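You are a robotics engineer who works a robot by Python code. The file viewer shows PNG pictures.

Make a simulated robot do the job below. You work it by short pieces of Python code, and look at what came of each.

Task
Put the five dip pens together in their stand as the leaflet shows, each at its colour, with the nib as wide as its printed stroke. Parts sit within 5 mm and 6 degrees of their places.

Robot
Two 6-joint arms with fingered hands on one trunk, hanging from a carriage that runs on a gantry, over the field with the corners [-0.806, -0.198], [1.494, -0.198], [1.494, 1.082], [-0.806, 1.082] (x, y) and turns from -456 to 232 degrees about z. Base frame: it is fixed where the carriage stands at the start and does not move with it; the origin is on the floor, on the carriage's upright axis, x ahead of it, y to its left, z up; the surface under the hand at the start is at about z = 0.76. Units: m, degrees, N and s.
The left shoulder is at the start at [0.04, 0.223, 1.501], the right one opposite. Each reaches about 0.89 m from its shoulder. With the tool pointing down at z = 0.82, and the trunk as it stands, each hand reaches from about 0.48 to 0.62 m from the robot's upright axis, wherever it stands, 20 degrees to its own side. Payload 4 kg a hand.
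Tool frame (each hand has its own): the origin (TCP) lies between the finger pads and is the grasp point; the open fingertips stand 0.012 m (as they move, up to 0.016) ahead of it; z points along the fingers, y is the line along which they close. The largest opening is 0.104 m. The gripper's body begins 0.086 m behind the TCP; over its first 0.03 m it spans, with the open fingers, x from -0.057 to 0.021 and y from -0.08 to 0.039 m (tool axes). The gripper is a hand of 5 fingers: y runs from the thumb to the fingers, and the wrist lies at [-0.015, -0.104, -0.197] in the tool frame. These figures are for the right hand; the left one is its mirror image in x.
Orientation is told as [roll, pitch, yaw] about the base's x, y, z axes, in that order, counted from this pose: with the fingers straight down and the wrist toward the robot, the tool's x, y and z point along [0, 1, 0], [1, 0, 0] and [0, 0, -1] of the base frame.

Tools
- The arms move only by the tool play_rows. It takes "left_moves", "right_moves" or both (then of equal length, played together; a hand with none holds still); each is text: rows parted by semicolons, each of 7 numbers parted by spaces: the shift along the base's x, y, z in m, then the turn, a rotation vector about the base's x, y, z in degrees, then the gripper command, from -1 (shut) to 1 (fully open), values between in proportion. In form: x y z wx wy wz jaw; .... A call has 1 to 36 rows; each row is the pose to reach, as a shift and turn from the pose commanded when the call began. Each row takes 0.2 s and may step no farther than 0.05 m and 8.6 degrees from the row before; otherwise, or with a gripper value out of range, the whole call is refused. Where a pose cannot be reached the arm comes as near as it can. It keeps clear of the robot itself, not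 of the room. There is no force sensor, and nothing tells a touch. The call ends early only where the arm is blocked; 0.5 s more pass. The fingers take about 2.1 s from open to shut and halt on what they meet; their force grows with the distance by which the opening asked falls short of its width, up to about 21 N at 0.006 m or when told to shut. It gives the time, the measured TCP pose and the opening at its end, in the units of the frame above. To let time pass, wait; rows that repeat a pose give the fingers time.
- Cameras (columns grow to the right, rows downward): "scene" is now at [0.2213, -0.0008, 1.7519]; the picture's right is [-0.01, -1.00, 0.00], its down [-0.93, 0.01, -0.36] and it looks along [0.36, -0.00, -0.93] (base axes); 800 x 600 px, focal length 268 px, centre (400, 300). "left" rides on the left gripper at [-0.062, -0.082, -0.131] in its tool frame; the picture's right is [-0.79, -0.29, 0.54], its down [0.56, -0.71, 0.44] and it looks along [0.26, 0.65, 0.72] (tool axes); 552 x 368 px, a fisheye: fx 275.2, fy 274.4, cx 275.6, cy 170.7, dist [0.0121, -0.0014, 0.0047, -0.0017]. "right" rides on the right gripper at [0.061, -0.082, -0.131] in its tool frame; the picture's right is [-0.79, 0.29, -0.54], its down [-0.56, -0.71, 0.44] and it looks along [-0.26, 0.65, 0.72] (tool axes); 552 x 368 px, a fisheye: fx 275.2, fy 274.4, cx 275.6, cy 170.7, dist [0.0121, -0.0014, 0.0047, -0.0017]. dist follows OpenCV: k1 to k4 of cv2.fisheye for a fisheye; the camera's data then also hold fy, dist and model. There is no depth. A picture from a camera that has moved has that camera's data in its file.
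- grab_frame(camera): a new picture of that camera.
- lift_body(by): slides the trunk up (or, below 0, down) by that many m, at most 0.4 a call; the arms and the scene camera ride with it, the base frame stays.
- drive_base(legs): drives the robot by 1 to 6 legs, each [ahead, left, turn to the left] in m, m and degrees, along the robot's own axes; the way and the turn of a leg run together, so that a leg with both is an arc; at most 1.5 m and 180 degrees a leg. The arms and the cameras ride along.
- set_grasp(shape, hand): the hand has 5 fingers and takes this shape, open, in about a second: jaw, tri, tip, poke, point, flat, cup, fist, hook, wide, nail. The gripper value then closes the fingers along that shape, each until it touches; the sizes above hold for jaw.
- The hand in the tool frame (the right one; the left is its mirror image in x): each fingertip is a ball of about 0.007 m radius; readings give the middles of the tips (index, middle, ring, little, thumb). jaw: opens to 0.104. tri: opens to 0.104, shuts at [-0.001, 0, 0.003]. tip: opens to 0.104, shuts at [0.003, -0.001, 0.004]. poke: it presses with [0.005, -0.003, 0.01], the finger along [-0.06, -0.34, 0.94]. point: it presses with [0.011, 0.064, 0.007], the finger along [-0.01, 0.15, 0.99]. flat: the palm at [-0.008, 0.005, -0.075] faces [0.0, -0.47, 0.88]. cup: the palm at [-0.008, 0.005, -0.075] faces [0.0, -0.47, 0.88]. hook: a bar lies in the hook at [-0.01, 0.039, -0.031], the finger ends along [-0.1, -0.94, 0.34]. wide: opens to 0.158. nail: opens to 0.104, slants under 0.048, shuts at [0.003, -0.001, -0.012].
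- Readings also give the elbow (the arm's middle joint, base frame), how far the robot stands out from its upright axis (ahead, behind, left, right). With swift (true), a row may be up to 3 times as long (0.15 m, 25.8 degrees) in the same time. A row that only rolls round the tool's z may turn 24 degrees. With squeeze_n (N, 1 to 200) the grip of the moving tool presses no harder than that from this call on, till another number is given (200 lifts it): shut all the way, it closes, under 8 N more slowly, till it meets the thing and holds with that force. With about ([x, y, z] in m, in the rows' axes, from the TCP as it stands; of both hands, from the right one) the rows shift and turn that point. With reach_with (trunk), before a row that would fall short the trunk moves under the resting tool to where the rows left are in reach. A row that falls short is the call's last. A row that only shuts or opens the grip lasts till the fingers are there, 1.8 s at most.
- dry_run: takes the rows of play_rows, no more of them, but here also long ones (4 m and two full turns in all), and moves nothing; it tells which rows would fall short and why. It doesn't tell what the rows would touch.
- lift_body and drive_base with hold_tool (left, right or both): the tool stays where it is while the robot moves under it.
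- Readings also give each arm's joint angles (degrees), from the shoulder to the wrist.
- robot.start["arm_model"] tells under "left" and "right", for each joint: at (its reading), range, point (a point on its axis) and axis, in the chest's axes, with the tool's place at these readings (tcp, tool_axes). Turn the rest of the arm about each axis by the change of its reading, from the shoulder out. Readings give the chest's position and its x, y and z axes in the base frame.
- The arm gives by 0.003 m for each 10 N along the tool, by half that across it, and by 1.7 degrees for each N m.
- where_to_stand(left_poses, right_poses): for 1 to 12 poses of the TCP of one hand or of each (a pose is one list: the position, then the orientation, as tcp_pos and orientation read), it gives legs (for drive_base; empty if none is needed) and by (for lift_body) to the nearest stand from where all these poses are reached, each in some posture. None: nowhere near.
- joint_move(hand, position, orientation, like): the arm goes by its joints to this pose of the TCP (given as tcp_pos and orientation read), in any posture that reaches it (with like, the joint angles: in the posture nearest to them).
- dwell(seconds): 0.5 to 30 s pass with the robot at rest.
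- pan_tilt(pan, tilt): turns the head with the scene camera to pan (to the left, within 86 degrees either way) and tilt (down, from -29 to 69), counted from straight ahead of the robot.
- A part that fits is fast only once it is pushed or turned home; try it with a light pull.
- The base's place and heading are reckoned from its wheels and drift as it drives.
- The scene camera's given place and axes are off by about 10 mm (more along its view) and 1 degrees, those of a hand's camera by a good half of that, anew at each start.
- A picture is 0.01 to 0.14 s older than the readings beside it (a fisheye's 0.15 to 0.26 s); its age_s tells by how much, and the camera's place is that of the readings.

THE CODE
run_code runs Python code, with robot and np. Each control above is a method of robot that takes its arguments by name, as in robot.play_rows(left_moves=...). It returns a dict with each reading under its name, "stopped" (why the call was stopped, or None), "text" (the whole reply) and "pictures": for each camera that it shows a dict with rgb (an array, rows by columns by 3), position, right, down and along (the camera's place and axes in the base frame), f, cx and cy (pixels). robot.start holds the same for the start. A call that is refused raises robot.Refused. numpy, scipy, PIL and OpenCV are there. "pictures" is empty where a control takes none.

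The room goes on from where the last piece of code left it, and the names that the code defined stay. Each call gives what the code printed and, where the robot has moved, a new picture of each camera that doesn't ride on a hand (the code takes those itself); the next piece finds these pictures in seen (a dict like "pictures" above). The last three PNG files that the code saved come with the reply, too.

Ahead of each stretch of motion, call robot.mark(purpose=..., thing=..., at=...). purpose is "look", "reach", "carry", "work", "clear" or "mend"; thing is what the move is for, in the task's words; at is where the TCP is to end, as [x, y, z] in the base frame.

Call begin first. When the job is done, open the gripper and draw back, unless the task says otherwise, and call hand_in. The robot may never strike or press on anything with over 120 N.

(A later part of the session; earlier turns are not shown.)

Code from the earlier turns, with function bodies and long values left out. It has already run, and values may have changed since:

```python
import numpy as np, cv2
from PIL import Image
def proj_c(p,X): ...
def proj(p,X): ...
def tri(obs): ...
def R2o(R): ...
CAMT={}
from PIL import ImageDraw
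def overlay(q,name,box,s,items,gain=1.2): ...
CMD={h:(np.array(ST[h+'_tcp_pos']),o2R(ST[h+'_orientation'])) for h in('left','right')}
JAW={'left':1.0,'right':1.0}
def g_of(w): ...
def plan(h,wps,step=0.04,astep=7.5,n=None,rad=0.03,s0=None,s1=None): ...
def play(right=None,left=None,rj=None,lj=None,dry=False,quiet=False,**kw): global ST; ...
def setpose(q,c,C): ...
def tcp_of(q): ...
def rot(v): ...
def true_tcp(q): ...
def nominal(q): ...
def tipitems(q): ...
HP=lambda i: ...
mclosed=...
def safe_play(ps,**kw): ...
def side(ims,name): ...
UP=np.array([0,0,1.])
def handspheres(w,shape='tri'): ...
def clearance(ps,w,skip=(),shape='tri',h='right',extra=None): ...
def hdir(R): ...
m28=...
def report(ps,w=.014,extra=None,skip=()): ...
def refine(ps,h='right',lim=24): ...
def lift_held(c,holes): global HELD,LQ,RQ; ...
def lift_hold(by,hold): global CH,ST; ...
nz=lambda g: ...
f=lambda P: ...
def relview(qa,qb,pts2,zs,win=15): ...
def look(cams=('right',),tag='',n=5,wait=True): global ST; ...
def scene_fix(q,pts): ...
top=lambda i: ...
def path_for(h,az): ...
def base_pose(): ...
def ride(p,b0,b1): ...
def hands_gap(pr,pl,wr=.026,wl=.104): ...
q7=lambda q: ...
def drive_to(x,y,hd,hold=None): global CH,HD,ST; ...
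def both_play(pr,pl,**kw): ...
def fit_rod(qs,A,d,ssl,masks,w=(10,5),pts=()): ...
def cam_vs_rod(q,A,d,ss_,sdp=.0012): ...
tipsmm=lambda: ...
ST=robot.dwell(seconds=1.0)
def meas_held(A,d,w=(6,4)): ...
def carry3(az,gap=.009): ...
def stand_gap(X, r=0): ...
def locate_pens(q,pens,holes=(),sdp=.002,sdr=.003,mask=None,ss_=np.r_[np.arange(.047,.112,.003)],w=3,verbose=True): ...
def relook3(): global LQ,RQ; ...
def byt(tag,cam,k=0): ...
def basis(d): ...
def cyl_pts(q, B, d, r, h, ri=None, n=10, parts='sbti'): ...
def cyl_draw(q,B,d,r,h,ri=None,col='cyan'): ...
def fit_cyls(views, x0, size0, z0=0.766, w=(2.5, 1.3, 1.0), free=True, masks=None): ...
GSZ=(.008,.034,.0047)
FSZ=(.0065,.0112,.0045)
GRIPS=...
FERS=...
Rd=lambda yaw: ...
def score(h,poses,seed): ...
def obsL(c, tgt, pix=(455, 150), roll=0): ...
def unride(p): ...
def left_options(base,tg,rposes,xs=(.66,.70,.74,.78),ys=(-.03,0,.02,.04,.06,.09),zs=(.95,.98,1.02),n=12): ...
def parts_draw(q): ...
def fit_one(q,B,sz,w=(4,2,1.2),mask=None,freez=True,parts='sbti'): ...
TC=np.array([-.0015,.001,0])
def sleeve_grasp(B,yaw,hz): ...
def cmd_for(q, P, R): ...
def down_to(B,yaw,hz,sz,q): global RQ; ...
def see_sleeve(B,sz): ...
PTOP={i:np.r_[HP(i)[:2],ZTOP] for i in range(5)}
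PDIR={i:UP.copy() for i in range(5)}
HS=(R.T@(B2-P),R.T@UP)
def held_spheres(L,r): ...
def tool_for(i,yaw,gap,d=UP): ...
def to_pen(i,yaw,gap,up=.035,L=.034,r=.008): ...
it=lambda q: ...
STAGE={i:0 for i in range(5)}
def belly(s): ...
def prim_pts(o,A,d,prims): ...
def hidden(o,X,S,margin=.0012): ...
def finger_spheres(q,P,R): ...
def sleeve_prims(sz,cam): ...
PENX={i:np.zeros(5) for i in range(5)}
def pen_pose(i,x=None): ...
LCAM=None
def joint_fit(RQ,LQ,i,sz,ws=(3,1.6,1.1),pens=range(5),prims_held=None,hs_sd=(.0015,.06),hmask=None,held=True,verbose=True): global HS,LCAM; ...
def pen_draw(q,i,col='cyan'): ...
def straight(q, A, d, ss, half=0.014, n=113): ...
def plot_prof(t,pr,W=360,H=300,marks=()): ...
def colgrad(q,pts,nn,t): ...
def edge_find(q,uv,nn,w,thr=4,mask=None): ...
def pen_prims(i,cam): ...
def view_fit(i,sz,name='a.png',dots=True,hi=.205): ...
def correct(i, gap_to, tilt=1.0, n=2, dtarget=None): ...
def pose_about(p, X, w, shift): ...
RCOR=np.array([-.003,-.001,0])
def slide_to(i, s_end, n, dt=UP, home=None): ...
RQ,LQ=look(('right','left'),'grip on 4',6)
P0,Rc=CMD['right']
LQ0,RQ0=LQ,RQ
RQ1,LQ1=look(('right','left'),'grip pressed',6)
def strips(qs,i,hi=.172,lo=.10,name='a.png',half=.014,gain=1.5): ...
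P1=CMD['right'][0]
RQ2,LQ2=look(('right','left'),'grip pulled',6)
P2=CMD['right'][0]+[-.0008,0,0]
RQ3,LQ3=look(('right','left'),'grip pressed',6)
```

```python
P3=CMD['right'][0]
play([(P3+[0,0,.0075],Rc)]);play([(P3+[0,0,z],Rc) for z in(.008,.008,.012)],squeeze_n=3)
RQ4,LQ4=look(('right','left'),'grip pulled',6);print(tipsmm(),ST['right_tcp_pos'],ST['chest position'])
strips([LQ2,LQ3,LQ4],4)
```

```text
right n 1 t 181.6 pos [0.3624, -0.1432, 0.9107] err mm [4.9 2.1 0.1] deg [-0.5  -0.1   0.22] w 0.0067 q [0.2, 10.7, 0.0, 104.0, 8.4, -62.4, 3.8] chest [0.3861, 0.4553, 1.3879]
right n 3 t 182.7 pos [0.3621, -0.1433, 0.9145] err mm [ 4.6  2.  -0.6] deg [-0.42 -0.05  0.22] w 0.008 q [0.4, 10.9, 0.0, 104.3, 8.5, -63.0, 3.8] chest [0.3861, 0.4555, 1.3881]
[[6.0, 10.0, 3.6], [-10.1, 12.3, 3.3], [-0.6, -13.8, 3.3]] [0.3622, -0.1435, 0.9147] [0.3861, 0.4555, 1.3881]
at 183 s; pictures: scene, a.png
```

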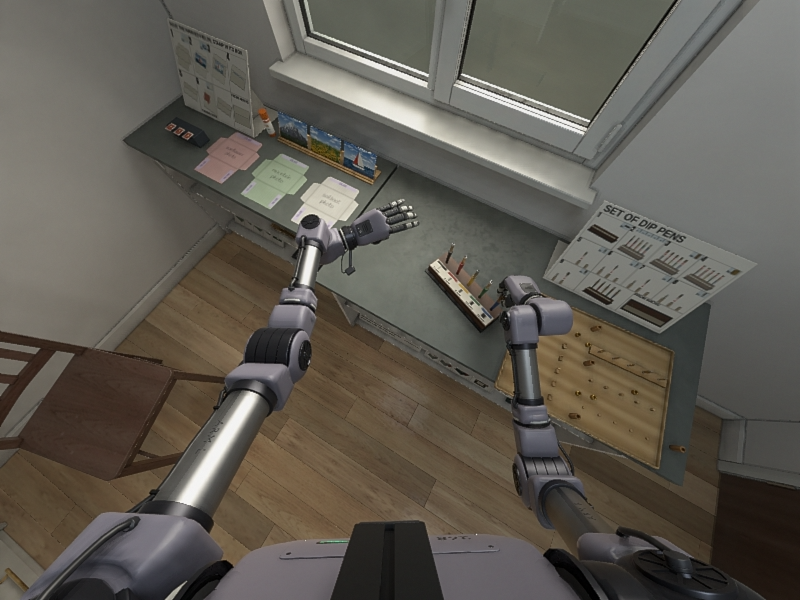

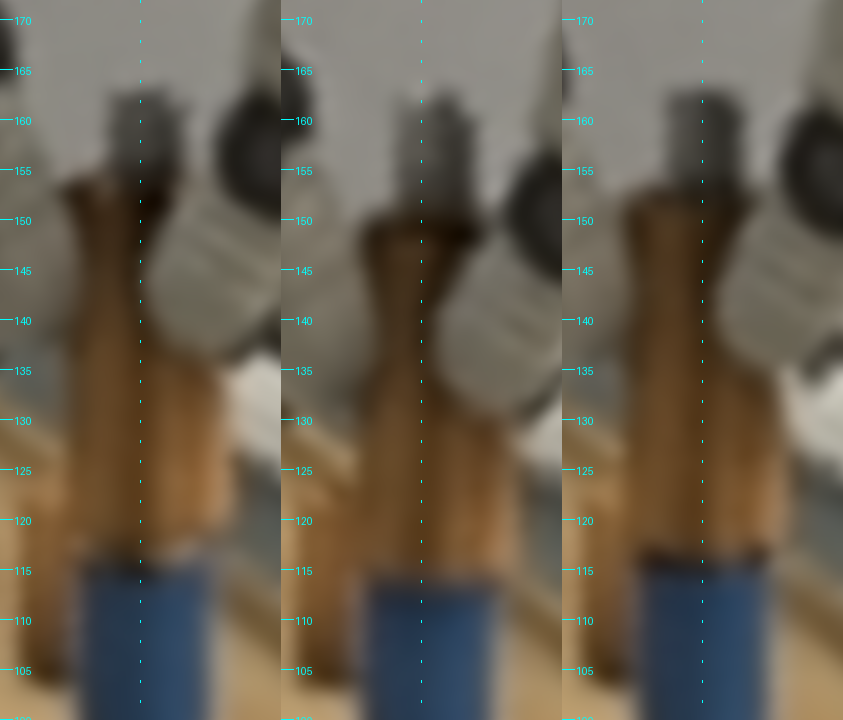

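```python
def yaw_of(R): y=R2o(R)[2];return y-360 if y>20 else y
def to_part(G,Rg,hover=.045,up=.045):
    P0,R0_=CMD['right'];Pe=G+[0,0,hover]-EO2;y0,y1=yaw_of(R0_),yaw_of(Rg);Ry=lambda t:Rd(y0+(y1-y0)*t)
    w1=P0+[0,0,up];w3=P0+(Pe-P0)*.32;w3[0]=min(w3[0],.30);t3=np.clip((w3[0]-P0[0])/(Pe[0]-P0[0]),.1,.7);w3[1]=P0[1]+(Pe[1]-P0[1])*t3;w3[2]=w1[2]+.004
    w2=w3+(Pe-w3)*.85;w2[2]=Pe[2]+.03
    ps=refine(plan('right',[(w1,R0_),(w3,Ry(t3*.9)),(w2,Ry(.93)),(Pe,Rg)],rad=.025,step=.045,s0=.25,s1=.25))
    print(clearance(ps,.026));report(ps[3:],.026);return ps
EO2=np.array([.003,.001,0])
def release_to(key,yaw,D_,hz,sz,thing,down=0.,w=.024):
    global RQ,LQ
    P0,Rc=CMD['right'];P0=P0-[0,0,down];robot.mark(purpose="clear",thing=thing,at=list(P0+[0,0,.045]))
    play([(P0,Rc)]*(2 if down else 1),rj=([-1] if down else [])+[g_of(w)],quiet=True)
    G,Rg=sleeve_grasp(D_[key],yaw,hz);ps=to_part(G,Rg);robot.mark(purpose="reach",thing="grip sleeve" if D_ is GRIPS else "ferrule",at=list(G))
    safe_play(ps,rj=[g_of(w)]*4+[g_of(.026 if D_ is GRIPS else .023)]*(len(ps)-4))
    RQ,LQ=look(('right','left'),'above part',6);nominal(RQ)
    B,n_,r_=fit_one(RQ,D_[key],sz,mask=m28,freez=False,w=(4,2,1.2));print('part moved by mm',((B-D_[key])*1000).round(1),n_,r_);c=proj(RQ,B)[0].astype(int)
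    register_left()
    side([overlay(RQ,None,(c[0]-70,c[1]-70,c[0]+90,c[1]+60),4.6,cyl_draw(RQ,B,UP,*sz)+parts_draw(RQ)*0,1.4),overlay(LQ,None,(380,25,540,245),2.75,sum([pen_draw(LQ,i) for i in range(5)],[]),1.4)],'a.png');return B
def register_left(): setpose(LQ,*LCAM)
STAGE[4]=1
Bn=release_to('a',-160,GRIPS,.030,GSZ,"grip sleeve",down=.0022)
```

```text
[  6.  16.  22.  45.  73. 104. 130. 157. 186. 205. 206. 210. 217. 228. 241. 254. 260.]
n 14 pens 45.0 left hand 327 margin 21.0 sv 6.3 maxdq 10.0 end [-41.  38. 108.  -3. -82. 123.]
right n 17 t 188.8 pos [0.0083, 0.0287, 0.8399] err mm [ 5.5  1.6 -1.1] deg [-0.45  0.37  0.4 ] w 0.0231 q [-40.6, 37.0, 0.0, 108.3, -4.3, -82.4, 122.9] chest [0.3861, 0.4554, 1.3881]
part moved by mm [-0.2 -0.3  0. ] 45 0.78
at 189 s; pictures: scene, a.png
```

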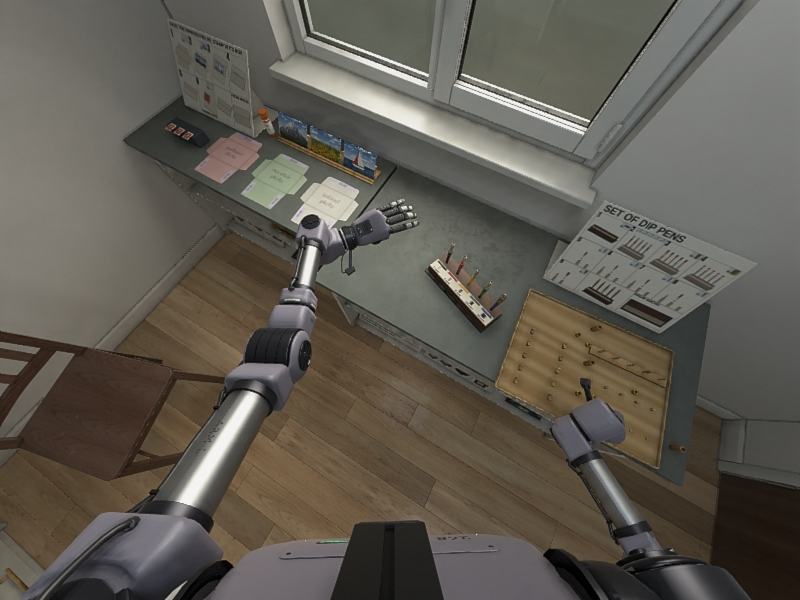

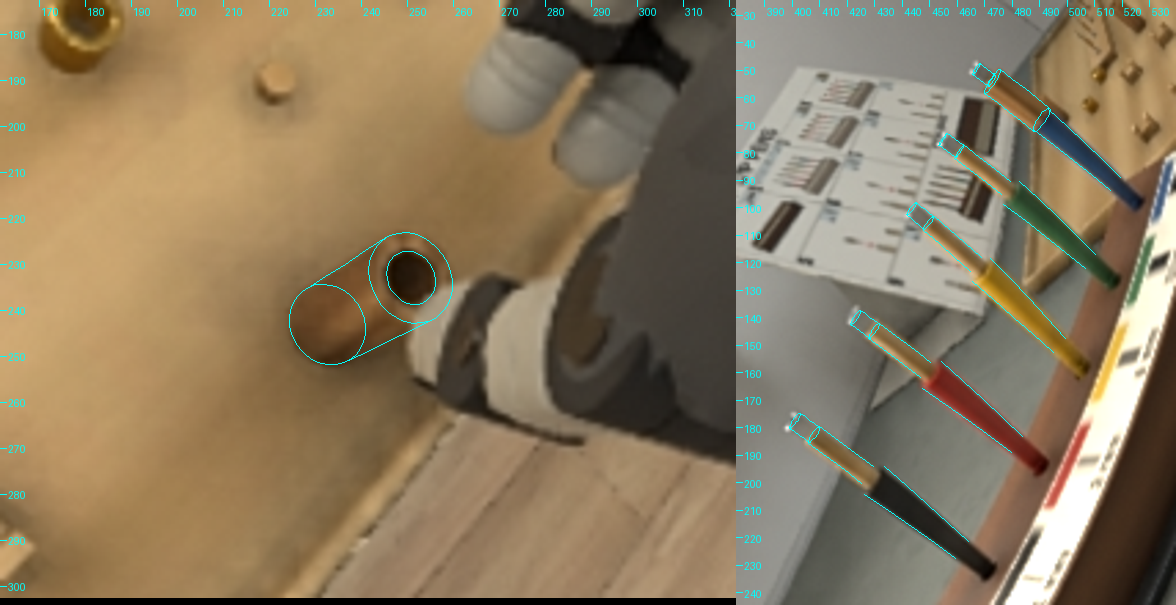

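```python
def pen_prims(i,cam):
    st=STAGE[i];pr=[('s',np.arange(.055,.111,.005),None)]
    if st==0: pr+=[('s',np.arange(.123,.151,.002),.00415),('s',np.arange(.155,.161,.003),.00385),('r',.1525,.00415,'near')]+([('r',.116,.00415,'near')] if cam=='left' else [])
    else:
        pr+=[('s',np.arange(.119,.148,.002),.008),('r',.150,.008,'far'),('r',.116,.008,'near')]
        pr+=[('s',np.arange(.155,.161,.0015),.00385)] if st==1 else [('s',np.arange(.153,.160,.002),.0065),('r',.1612,.0065,'far')]
    return pr
# gaps are counted from s = 0.161; the socket's rim is at 0.162
def pick_sleeve(B,yaw,hz,sz,D_,key,sq=8,tol=.0012):
    global HS,RQ
    B2,t=down_to(B,yaw,hz,sz,RQ);e=t-TC;P0,Rc=CMD['right'];P,R=true_tcp(RQ);mv=np.zeros(3)
    assert np.linalg.norm(e)<.004
    if np.linalg.norm(e)>tol: mv=R@e*[1,1,0]*.8
    play([(P0+mv,Rc)]*(4 if mv.any() else 3),rj=([JAW['right']] if mv.any() else [])+[-1]*3,squeeze_n=sq,quiet=True);print('closed',ST['right_gripper_width'],tipsmm())
    HS=(R.T@(B2-P-mv),R.T@UP);del D_[key]
    RQ,=look(('right',),'closed sleeve',5,wait=False);nominal(RQ);overlay(RQ,'c.png',(220,180,320,265),6,cyl_draw(RQ,B2,UP,*sz)+tipitems(RQ),1.6)
def hover_pen(i,yaw,sz,thing,gap=.006):
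    global RQ,LQ,RCOR
    ps=to_pen(i,yaw,gap,L=sz[1],r=sz[0]);assert clearance(ps[:-2],.012,extra=held_spheres(sz[1],sz[0])).min()>8
    robot.mark(purpose="carry",thing=thing,at=list(ps[-1][0]));safe_play(ps)
    RQ,LQ=look(('right','left'),'over %d'%i,8);RCOR=np.array([-.0017,-.0008,-.0003]);r=joint_fit(RQ,LQ,i,sz,ws=(3,2,1.3));view_fit(i,sz);return r
EO=np.array([.0025,.001,-.0015])
pick_sleeve(Bn,-160,.030,GSZ,GRIPS,'a')
assert .006<ST['right_gripper_width']<.011
HS=(HS[0]+[-.0003,-.0012,-.001],np.array([-.007,.035,-.9993]));HS0=HS
sv_=HS;HS=(HS[0],np.array([0,-.02,-1.]));ps=to_pen(3,-60,.006);HS=sv_
def tool_for(i,yaw,gap,d=UP): R=Rd(yaw);return PTOP[i]+d*gap-R@HS[0],R
off,gap,dh,dp=hover_pen(3,-60,GSZ,"grip sleeve")
```

```text
right n 4 t 190.5 pos [0.0059, 0.0278, 0.7941] err mm [ 6.4  0.3 -1.1] deg [0.12 0.25 0.4 ] w 0.0231 q [-35.0, 31.1, 0.0, 97.8, -7.5, -76.4, 118.8] chest [0.3861, 0.4555, 1.3881]
sleeve in tool mm [-2.3 -0.5  0. ] 28 0.53 height 28.5 [[6.9, 20.0, 4.3], [-10.0, 20.1, 4.8], [-0.1, -19.3, 3.2]]
closed 0.0075 [[6.2, 11.1, 3.9], [-9.8, 10.9, 4.2], [-0.2, -11.7, 3.8]]
[258. 254. 237. 224. 216. 212. 207. 189. 157. 127. 100.  74.  41.  16.  27.  12.   4.]
n 17 pens 4.0 left hand 219 margin 22.0 sv 6.1 maxdq 10.0 end [ 14.   6. 100.   5. -78.   2.]
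[258. 254. 237. 224. 216. 212. 207. 190. 158. 127. 100.  74.  42.  16.  27.  12.   4.]
n 17 pens 4.0 left hand 220 margin 22.0 sv 6.1 maxdq 10.0 end [ 13.   6. 101.   5. -77.   2.]
right n 17 t 196.8 pos [0.4091, -0.1718, 0.9612] err mm [ 6.6  0.6 -1.3] deg [-0.12 -0.19  0.3 ] w 0.0086 q [13.1, 5.5, 0.0, 100.1, 4.9, -76.0, 1.6] chest [0.3861, 0.4555, 1.3881]
  offset mm [ 2.19 -1.93] gap 3.9 tilt part [ 0.5 -1.9] pen [-2.9 -1.7] | in hand [-1.8  0.5 29.4] [-0.4  2.2] | cam [-1.4 -0.4 -0.6] n [('r', 3, 26), ('r', 'h', 26), ('l', 3, 67), ('l', 'h', 32)] res 0.73
at 197 s; pictures: scene, c.png, a.png
```

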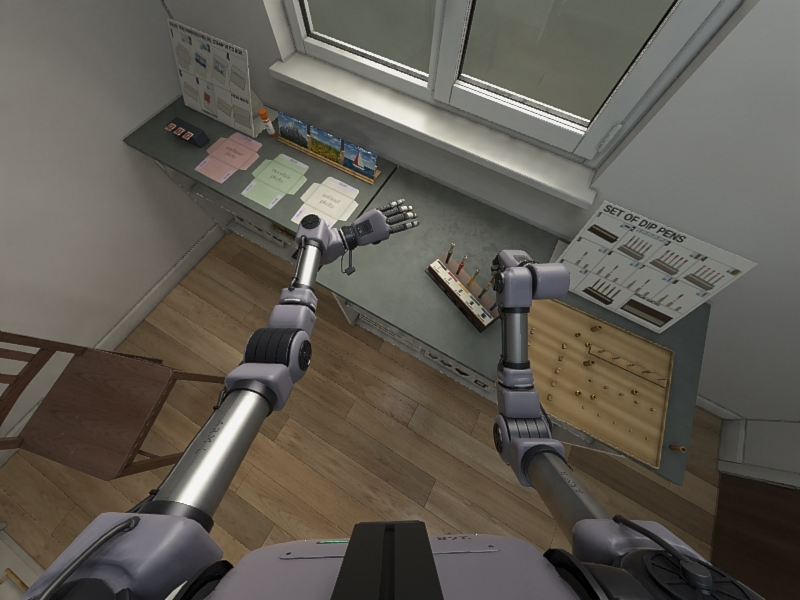

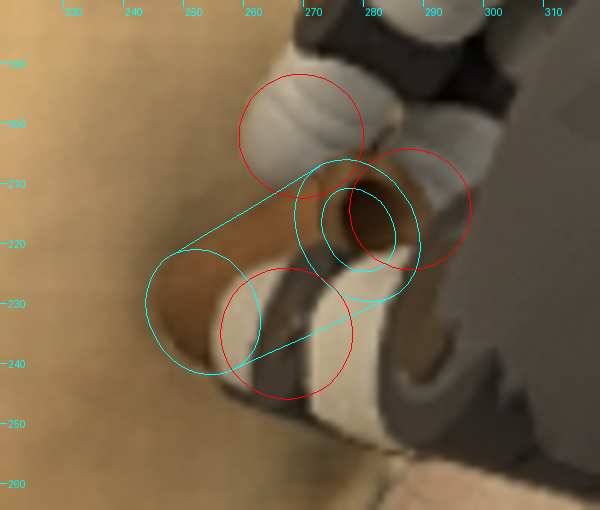

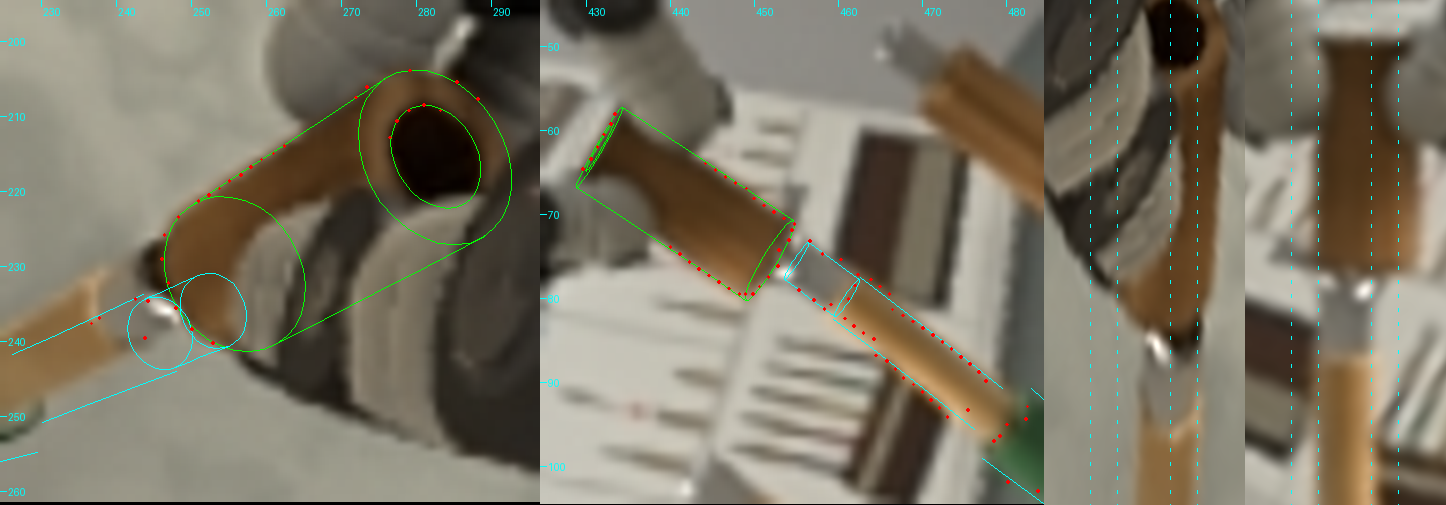

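```python
def coarse_pens(RQ,LQ,pens=range(5),sz=None):
    P0,R0_=tcp_of(RQ);T=(P0+RCOR,R0_);C_={'right':(T[0]+R0_@CAMT['right'][0],R0_@CAMT['right'][1]),'left':LCAM};FS=finger_spheres(RQ,*T)
    if sz: FS=np.vstack([FS]+[np.r_[T[0]+R0_@(HS[0]+s*HS[1]),sz[0]] for s in np.linspace(sz[0]*.5,sz[1],5)])
    g=np.arange(-.065,.0651,.004);GX,GY=np.meshgrid(g,g);good=[]
    for k in pens:
        tot=0;cnt=[]
        for cam,q in(('right',RQ),('left',LQ)):
            c,Cm=C_[cam];A,d=pen_pose(k,np.zeros(5));pr=[p for p in pen_prims(k,cam) if p[0]=='s'];X,Tt=prim_pts(c,A,d,pr);uv=proj_c(q,(X-c)@Cm);tt=proj_c(q,(X+1e-4*Tt-c)@Cm)-uv;tt/=np.linalg.norm(tt,axis=1)[:,None];nn=np.c_[-tt[:,1],tt[:,0]]
            ok=~hidden(c,X,FS,.002)&(uv[:,0]>3)&(uv[:,0]<548)&(uv[:,1]>3)&(uv[:,1]<364)
            if cam=='right': ok&=mclosed[np.clip(uv[:,1].astype(int),0,367),np.clip(uv[:,0].astype(int),0,551)]==0
            cnt.append(ok.sum())
            if ok.sum()<4: continue
            X,uv,nn=X[ok],uv[ok],nn[ok];t=np.arange(-16,16.01,.25);G=np.sqrt(colgrad(q,uv,nn,t));hh=X[:,2]-HP(k)[2]+.015
            Jx,Jy=[((proj_c(q,(X+e*1e-3-c)@Cm)-uv)*nn).sum(1)*1e3*hh for e in np.eye(3)[:2]]
            I=np.clip(np.round((GX[...,None]*Jx+GY[...,None]*Jy+16)/.25).astype(int),0,len(t)-1);tot=tot+G[np.arange(len(uv)),I].mean(-1)
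        if min(cnt)>=20:
            tot=tot-.15*(GX**2+GY**2)/.05**2-9*(np.hypot(GX,GY)>.068);j=np.unravel_index(tot.argmax(),tot.shape);PENX[k]=np.array([.015*GX[j],.015*GY[j],GX[j],GY[j],0]);good.append(k)
    return good
def measure(i,sz,tag,n=8,hs_sd=(.0015,.05),coarse=True,**kw):
    global RQ,LQ
    if tag: RQ,LQ=look(('right','left'),tag,n)
    good=coarse_pens(RQ,LQ,sz=sz) if coarse else [k for k in range(5) if abs(k-i)!=1 or k>i]
    r=joint_fit(RQ,LQ,i,sz,ws=(2.2,1.5,1.2),pens=sorted(set(good)|{i}),hs_sd=hs_sd,**kw);print('  pens',{k:np.degrees(PDIR[k][:2]).round(1).tolist() for k in good});return r
off,gap,dh,dp=measure(3,GSZ,None);view_fit(3,GSZ)
```

```text
offset mm [-2.56 -4.46] gap 3.4 tilt part [ 0.6 -2.1] pen [ 0.  -0.1] | in hand [-1.9  0.6 29.6] [-0.4  2.4] | cam [-0.8  0.1 -0.4] n [('r', 3, 60), ('r', 'h', 27), ('l', 3, 67), ('l', 'h', 32)] res 0.68
  pens {0: [-0.3, 0.4], 1: [0.2, -0.2], 2: [-1.2, 3.3], 3: [0.0, -0.1], 4: [0.8, 0.3]}
at 197 s; pictures: a.png
```

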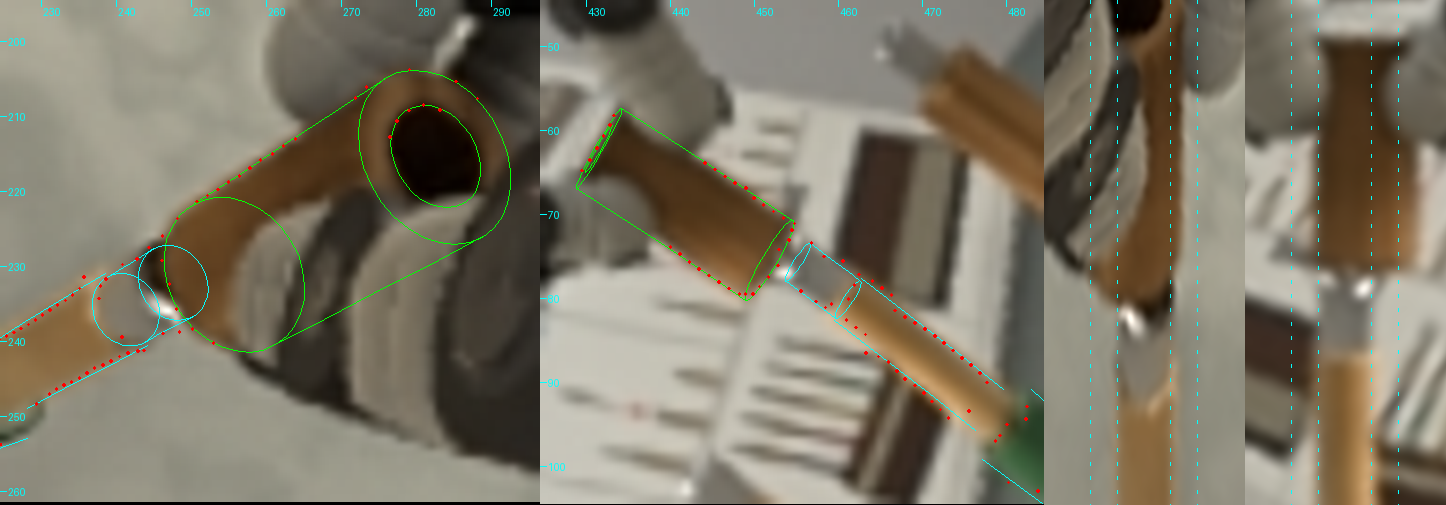

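```python
def tilt_dir(dh,dp,default=(.5,-.87)):
    v=(dh-dp)*[1,1,0];lean=dp*[1,1,0]
    if np.linalg.norm(lean)>np.radians(1.5): return -lean/np.linalg.norm(lean)
    return v/np.linalg.norm(v) if np.linalg.norm(v)>np.radians(1.) else np.r_[default,0]
def align(i,gap_to,U,th=3.3,bias=.00015,n=2):
    dt=PDIR[i]+U*np.radians(th);dt/=np.linalg.norm(dt);ps=correct(i,gap_to,n=n,dtarget=dt);return [(P+U*bias,R) for P,R in ps]
U=tilt_dir(dh,dp);safe_play(align(3,.003,U))
off,gap,dh,dp=measure(3,GSZ,'over 3',hs_sd=(.0006,.02));view_fit(3,GSZ)
```

```text
right n 2 t 198.0 pos [0.4096, -0.1668, 0.9609] err mm [ 4.3  1.9 -1.2] deg [-0.24 -0.47  0.19] w 0.0086 q [13.3, 5.3, 0.0, 100.5, 5.0, -77.4, 1.9] chest [0.386, 0.4555, 1.3881]
  offset mm [-1.19 -0.23] gap 4.1 tilt part [ 0.8 -3.4] pen [0. 0.] | in hand [-1.8  0.4 29.4] [-0.4  2.7] | cam [-1.  -0.2 -0.3] n [('r', 3, 58), ('r', 'h', 27), ('l', 3, 66), ('l', 'h', 31)] res 0.67
  pens {0: [-0.4, 0.5], 1: [0.2, -0.2], 2: [-1.1, 3.5], 3: [0.0, 0.0], 4: [0.5, 0.1]}
at 199 s; pictures: scene, a.png
```

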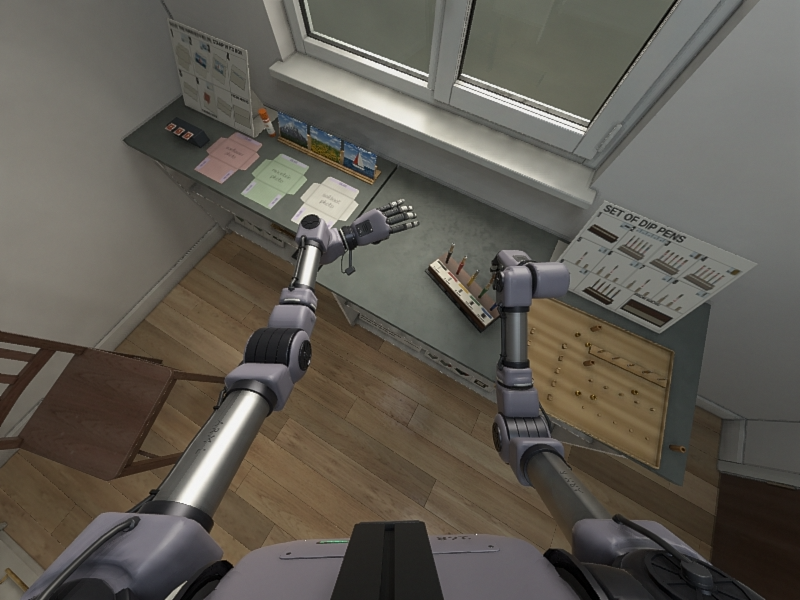

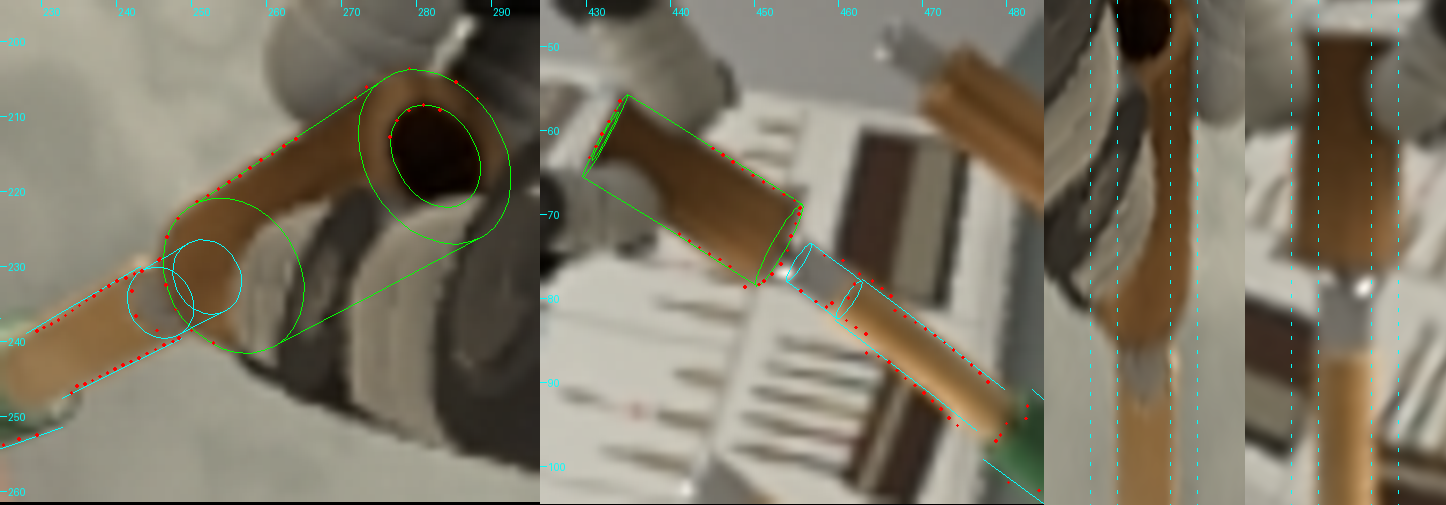

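```python
def trim(i,gap_to,U=np.zeros(3),bias=.00015):
    P0,Rc=CMD['right'];P,R=RQ['T'];B=P+R@HS[0];return [(P0+PTOP[i]+PDIR[i]*gap_to+U*bias-B,Rc)]
def enter(i,off,gap,U,depths=(-.001,.003,.006,.009,.0125),sh=(0,.0003,.0012,.0015,.0015)):
    P0,Rc=CMD['right'];Pa=P0+np.r_[(U*.00015-off)[:2]*.7,0];e0=np.array(ST['right_tcp_pos'])-P0
    safe_play([(Pa-PDIR[i]*(gap+z)+U*s,Rc) for z,s in zip(depths,sh)],quiet=True);e1=np.array(ST['right_tcp_pos'])-CMD['right'][0];print('  lag grew by mm',((e1-e0)*1000).round(1));return (e1-e0)[2]
safe_play(trim(3,.002,U));off,gap,dh,dp=measure(3,GSZ,'over 3',hs_sd=(.0006,.02));view_fit(3,GSZ,'b.png')
if np.linalg.norm(off-U*.00015)<.0006:
    robot.mark(purpose="work",thing="grip sleeve",at=list(PTOP[3]-[0,0,.016]))
    enter(3,off,gap,U);off,gap,dh,dp=measure(3,GSZ,'on 3',hs_sd=(.001,.03));view_fit(3,GSZ,hi=.19)
```

```text
right n 1 t 199.1 pos [0.4122, -0.168, 0.9595] err mm [ 5.7  0.6 -0.5] deg [-0.24 -0.47  0.19] w 0.0086 q [13.3, 5.0, 0.0, 100.1, 4.8, -77.0, 1.8] chest [0.3862, 0.4555, 1.3881]
  offset mm [-0.16 -0.23] gap 2.3 tilt part [ 0.7 -3.6] pen [0.2 0.3] | in hand [-1.8  0.4 29.4] [-0.4  2.6] | cam [-1.1  0.4 -0.1] n [('r', 3, 57), ('r', 'h', 27), ('l', 3, 66), ('l', 'h', 31)] res 0.66
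  pens {0: [-0.5, 0.4], 1: [0.0, -0.1], 2: [-1.0, 3.5], 3: [0.2, 0.3], 4: [1.3, 0.7]}
  lag grew by mm [-0.3  0.7 -0. ]
  offset mm [0.43 0.87] gap -13.8 tilt part [-1.  -3.7] pen [ 0.3 -1.2] | in hand [-1.  -0.  29.3] [-2.   2.2] | cam [-0.3 -0.7 -0.7] n [('r', 3, 36), ('r', 'h', 29), ('l', 3, 49), ('l', 'h', 31)] res 0.68
  pens {0: [-0.4, 0.5], 1: [-0.0, 0.3], 2: [-1.2, 3.5], 3: [0.3, -1.2], 4: [0.5, 0.2]}
at 201 s; pictures: scene, b.png, a.png
```

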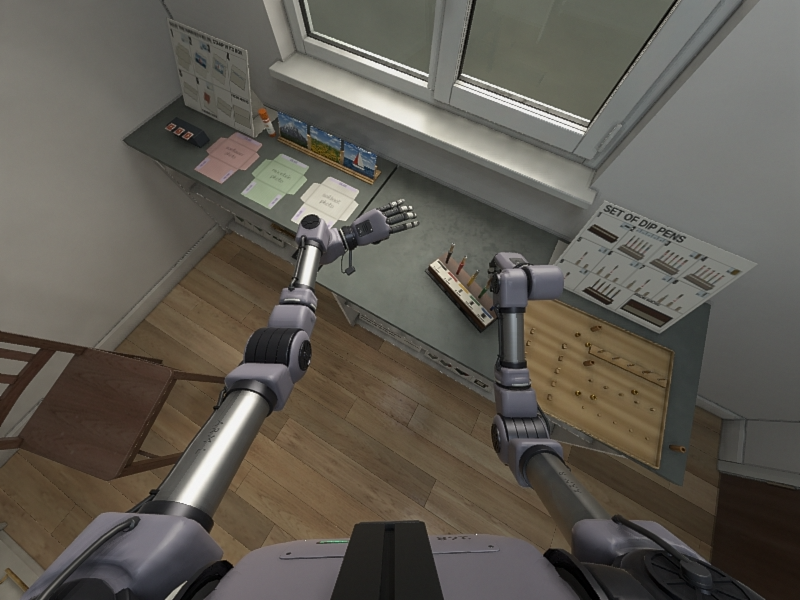

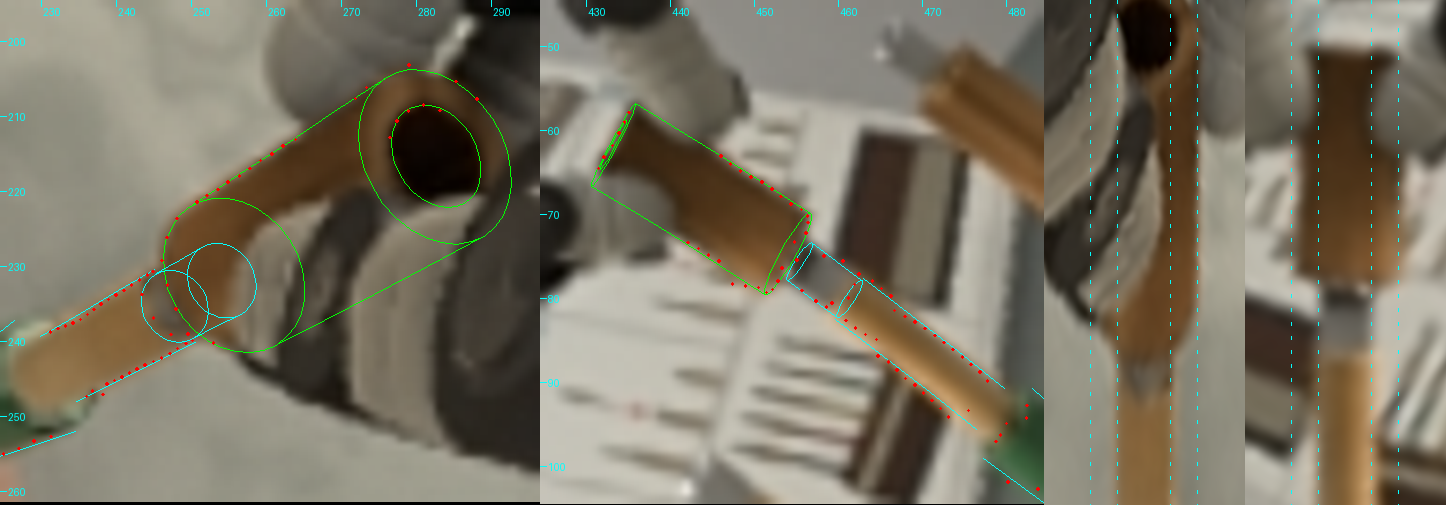

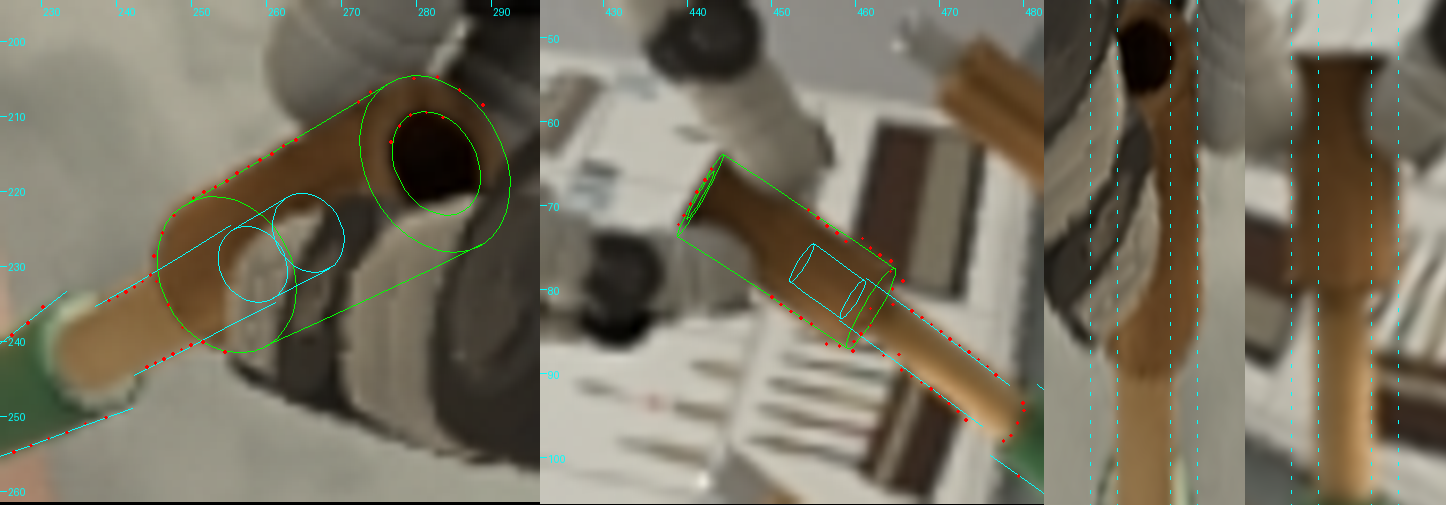

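```python
NIBH=.03
def pen_spheres(k):
    A,d=pen_pose(k);st=STAGE[k];out=[np.r_[A+s*d,belly(s)] for s in np.arange(.05,.113,.006)]
    out+=[np.r_[A+s*d,.008 if st else .0043] for s in np.arange(.12,.1481,.004)]+[np.r_[A+s*d,.0065 if st>1 else .004] for s in(.153,.158)]
    if st>2: out+=[np.r_[A+s*d,.008] for s in np.arange(.166,.162+NIBH,.005)]
    return np.array(out)
def clearance(ps,w,skip=(),shape='tri',h='right',extra=None):
    S=handspheres(w,shape).copy()
    if h=='left': S[:,0]*=-1
    if extra is not None: S=np.vstack([S,extra])
    Y=np.vstack([pen_spheres(k) for k in range(5) if k not in skip])
    return np.array([(np.linalg.norm((P+S[:,:3]@R.T)[:,None]-Y[None,:,:3],axis=2)-S[:,3:]-Y[:,3]).min()*1000 for P,R in ps]).round(0)
def finish_grip(i):
    ps=slide_to(i,.1165,(.12,.35,.65,.9,1));print('neighbours',clearance(ps,.009,skip=(i,)),clearance(ps[-1:],.022,skip=(i,)));assert clearance(ps[-1:],.022,skip=(i,))[0]>2
    safe_play(ps);STAGE[i]=1;PENX[i]=np.zeros(5);PTOP[i]=HP(i)+[0,0,.121];PDIR[i]=UP.copy()
finish_grip(3)
Bn=release_to('c',-130,GRIPS,.030,GSZ,"grip sleeve",w=.022)
overlay(RQ,'b.png',(0,0,552,368),2.3,[],1.3)
```

```text
neighbours [28. 25. 22. 19. 18.] [17.]
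right n 5 t 202.7 pos [0.4108, -0.1653, 0.9111] err mm [ 4.5  2.1 -2.5] deg [-0.33 -0.16  0.29] w 0.0079 q [9.9, 3.0, 0.0, 94.6, 0.2, -65.6, 0.4] chest [0.3861, 0.4555, 1.3881]
[  4.  16.  17.  37.  69.  98. 132. 160. 164. 173. 187. 203. 214. 220.]
n 11 pens 37.0 left hand 289 margin 34.0 sv 8.3 maxdq 10.0 end [-18.  42.  85.   3. -59.  86.]
right n 14 t 207.6 pos [0.0102, -0.1496, 0.8422] err mm [ 2.9 -0.4  1.2] deg [-0.15  0.13  0.4 ] w 0.0264 q [-18.7, 42.1, 0.0, 85.5, 2.7, -59.1, 86.2] chest [0.3861, 0.4554, 1.3881]
part moved by mm [-0.1 -0.2  0. ] 45 0.56
at 208 s; pictures: scene, a.png, b.png
```

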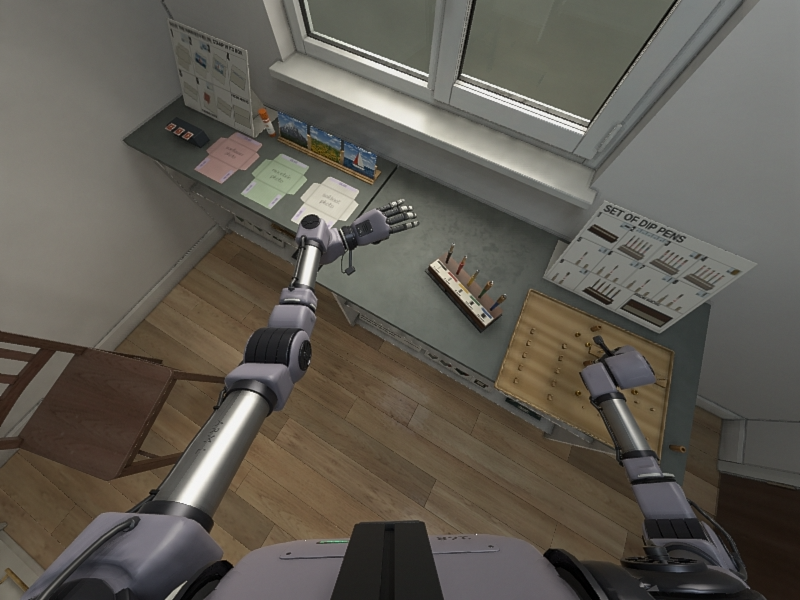

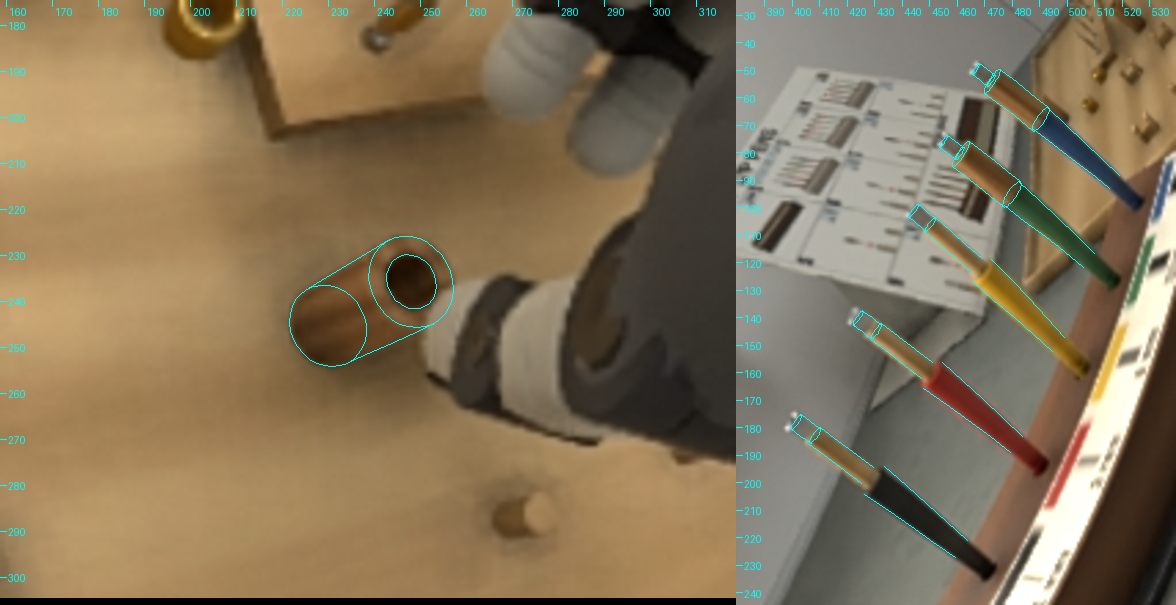

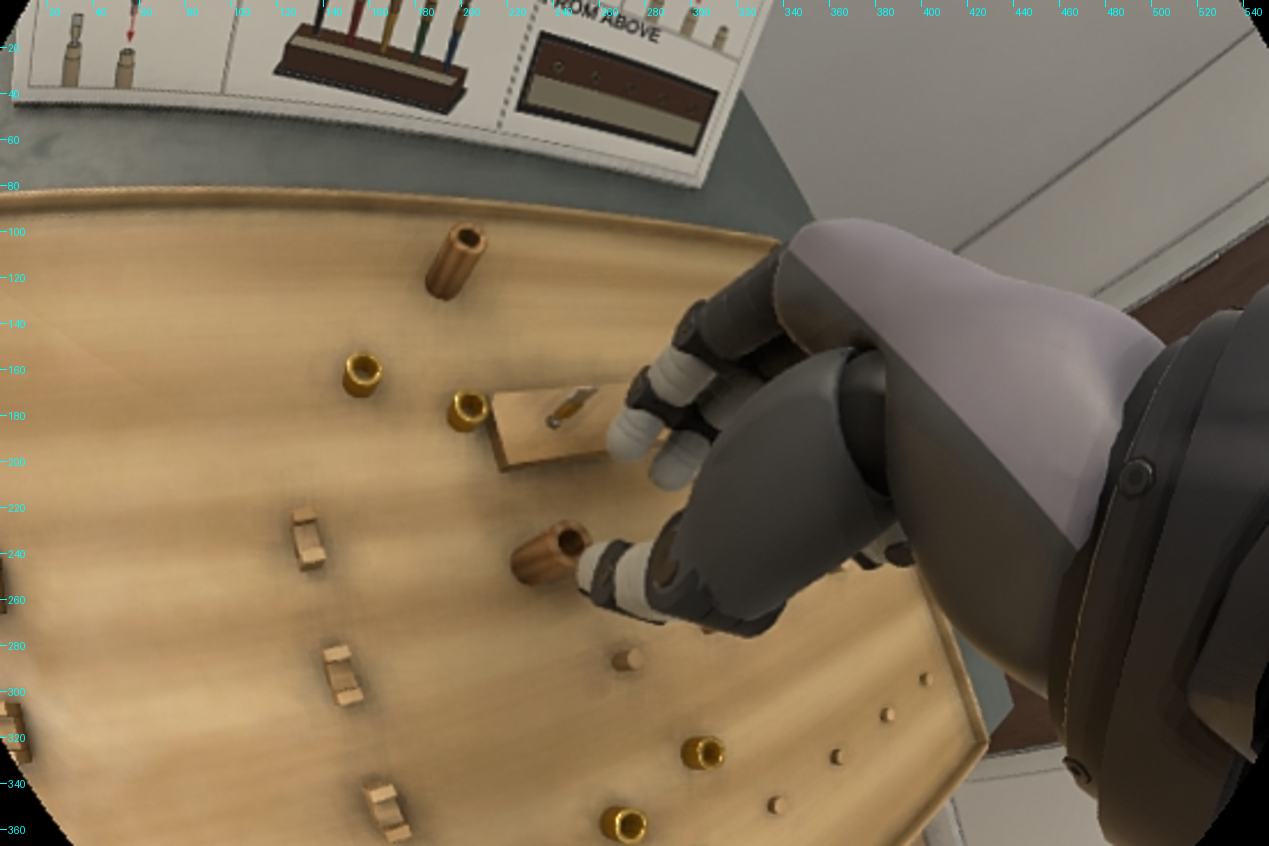

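```python
for nm,D_,sz,ks in(('g',GRIPS,GSZ,'d'),('f',FERS,FSZ,'cdab')):
    for k in ks:
        B,n_,r_=fit_one(RQ,D_[k],sz,mask=m28,freez=False,w=(4,2,1.2));print(nm+k,((B-D_[k])*1000).round(1),n_,r_)
        if r_<1 and np.linalg.norm(B-D_[k])<.005: D_[k]=tuple(B)
qb0=byt('above grip b','right');QC=RQ
Xb,r1=tri([(qb0,43.3,102.5),(RQ,240.5,182.7)]);Xt,r2=tri([(qb0,41,82.7),(RQ,254.5,168.5)]);print('nib 1 collar',Xb,r1,'tip',Xt,r2)
G,R=sleeve_grasp(Bn,-130,.03);S=handspheres(.026);X=G+S[:,:3]@R.T;nb=np.array([Xb+(Xt-Xb)*t for t in np.linspace(0,1,6)]);cl=(np.linalg.norm(X[:,None]-nb[None],axis=2)-S[:,3:]-.005).min();print('nib clearance',cl);assert cl>.006
EO=np.array([.004,.001,-.0012])
def hover_pen(i,yaw,sz,thing,gap=.0055):
    global RCOR
    ps=to_pen(i,yaw,gap,L=sz[1],r=sz[0]);assert clearance(ps[:-2],.012,extra=held_spheres(sz[1],sz[0])).min()>8
    robot.mark(purpose="carry",thing=thing,at=list(ps[-1][0]));safe_play(ps)
    RCOR=np.array([-.001,-.0003,-.0004]);r=measure(i,sz,'over %d'%i);view_fit(i,sz);return r
def tool_for(i,yaw,gap,d=UP):
    R=Rd(yaw);U_=tilt_dir(R@HS[1],PDIR[i]);dt=PDIR[i]+U_*np.radians(TILT);R=rot(np.cross(R@HS[1],dt/np.linalg.norm(dt)))@R;return PTOP[i]+PDIR[i]*gap-R@HS[0],R
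TILT=3.3
pick_sleeve(Bn,-130,.030,GSZ,GRIPS,'c');assert .006<ST['right_gripper_width']<.011
HS=(np.array([-.002,.0003,HS[0][2]]),np.array([-.007,.04,-.9992]));print(PDIR[2],PTOP[2]-HP(2))
off,gap,dh,dp=hover_pen(2,-55,GSZ,"grip sleeve")
```

```text
gd [ 1.7 -1.4 -0. ] 60 0.73
fc [1.7 0.3 0. ] 56 1.09
fd [ 0.2 -0.   0. ] 56 0.93
fa [-1.2 -0.3  0. ] 47 1.0
fb [-1.4 -0.6  0. ] 57 1.15
nib 1 collar [-0.0128 -0.2021  0.7771] [array([-0.1,  0. ]), array([0.1, 0. ])] tip [-0.0138 -0.204   0.8035] [array([-0.1,  0.3]), array([ 0.3, -0.2])]
nib clearance 0.012463168117767254
right n 4 t 209.2 pos [0.012, -0.1458, 0.7925] err mm [ 4.8  2.6 -2.3] deg [-0.25  0.47  0.2 ] w 0.0264 q [-13.1, 35.2, 0.0, 74.1, -3.3, -52.5, 83.9] chest [0.3861, 0.4555, 1.3881]
sleeve in tool mm [-1.5  2.4  0. ] 24 0.73 height 26.9 [[7.1, 19.8, 4.5], [-9.6, 19.4, 4.0], [0.7, -20.9, 2.5]]
closed 0.0092 [[6.9, 11.9, 4.5], [-10.1, 8.1, 3.6], [0.0, -11.9, 2.5]]
[-0.0201  0.0612  0.9979] [-0.0027  0.0074  0.121 ]
[213. 212. 194. 180. 174. 167. 145. 109.  77.  46.  28.  20.  27.  11.   3.]
n 15 pens 3.0 left hand 168 margin 16.0 sv 8.0 maxdq 10.0 end [ 17.  -0.  95.   2. -72.  -4.]
right n 15 t 215.1 pos [0.4609, -0.1799, 0.9606] err mm [ 5.3  0.6 -0.8] deg [-0.12 -0.23  0.19] w 0.0091 q [17.1, -0.2, 0.0, 94.6, 2.3, -71.7, -4.3] chest [0.3861, 0.4556, 1.3881]
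  offset mm [ 1.24 -0.29] gap 6.1 tilt part [-0.7  0.8] pen [-0.9  3.5] | in hand [-0.7  0.4 26.6] [-0.5  2. ] | cam [-1.1 -0.2  0.4] n [('r', 2, 58), ('r', 'h', 31), ('l', 2, 64), ('l', 'h', 32)] res 0.63
  pens {0: [-0.4, 0.6], 1: [0.1, -0.1], 2: [-0.9, 3.5], 3: [-0.0, -0.4], 4: [0.4, 0.1]}
at 216 s; pictures: scene, c.png, a.png
```

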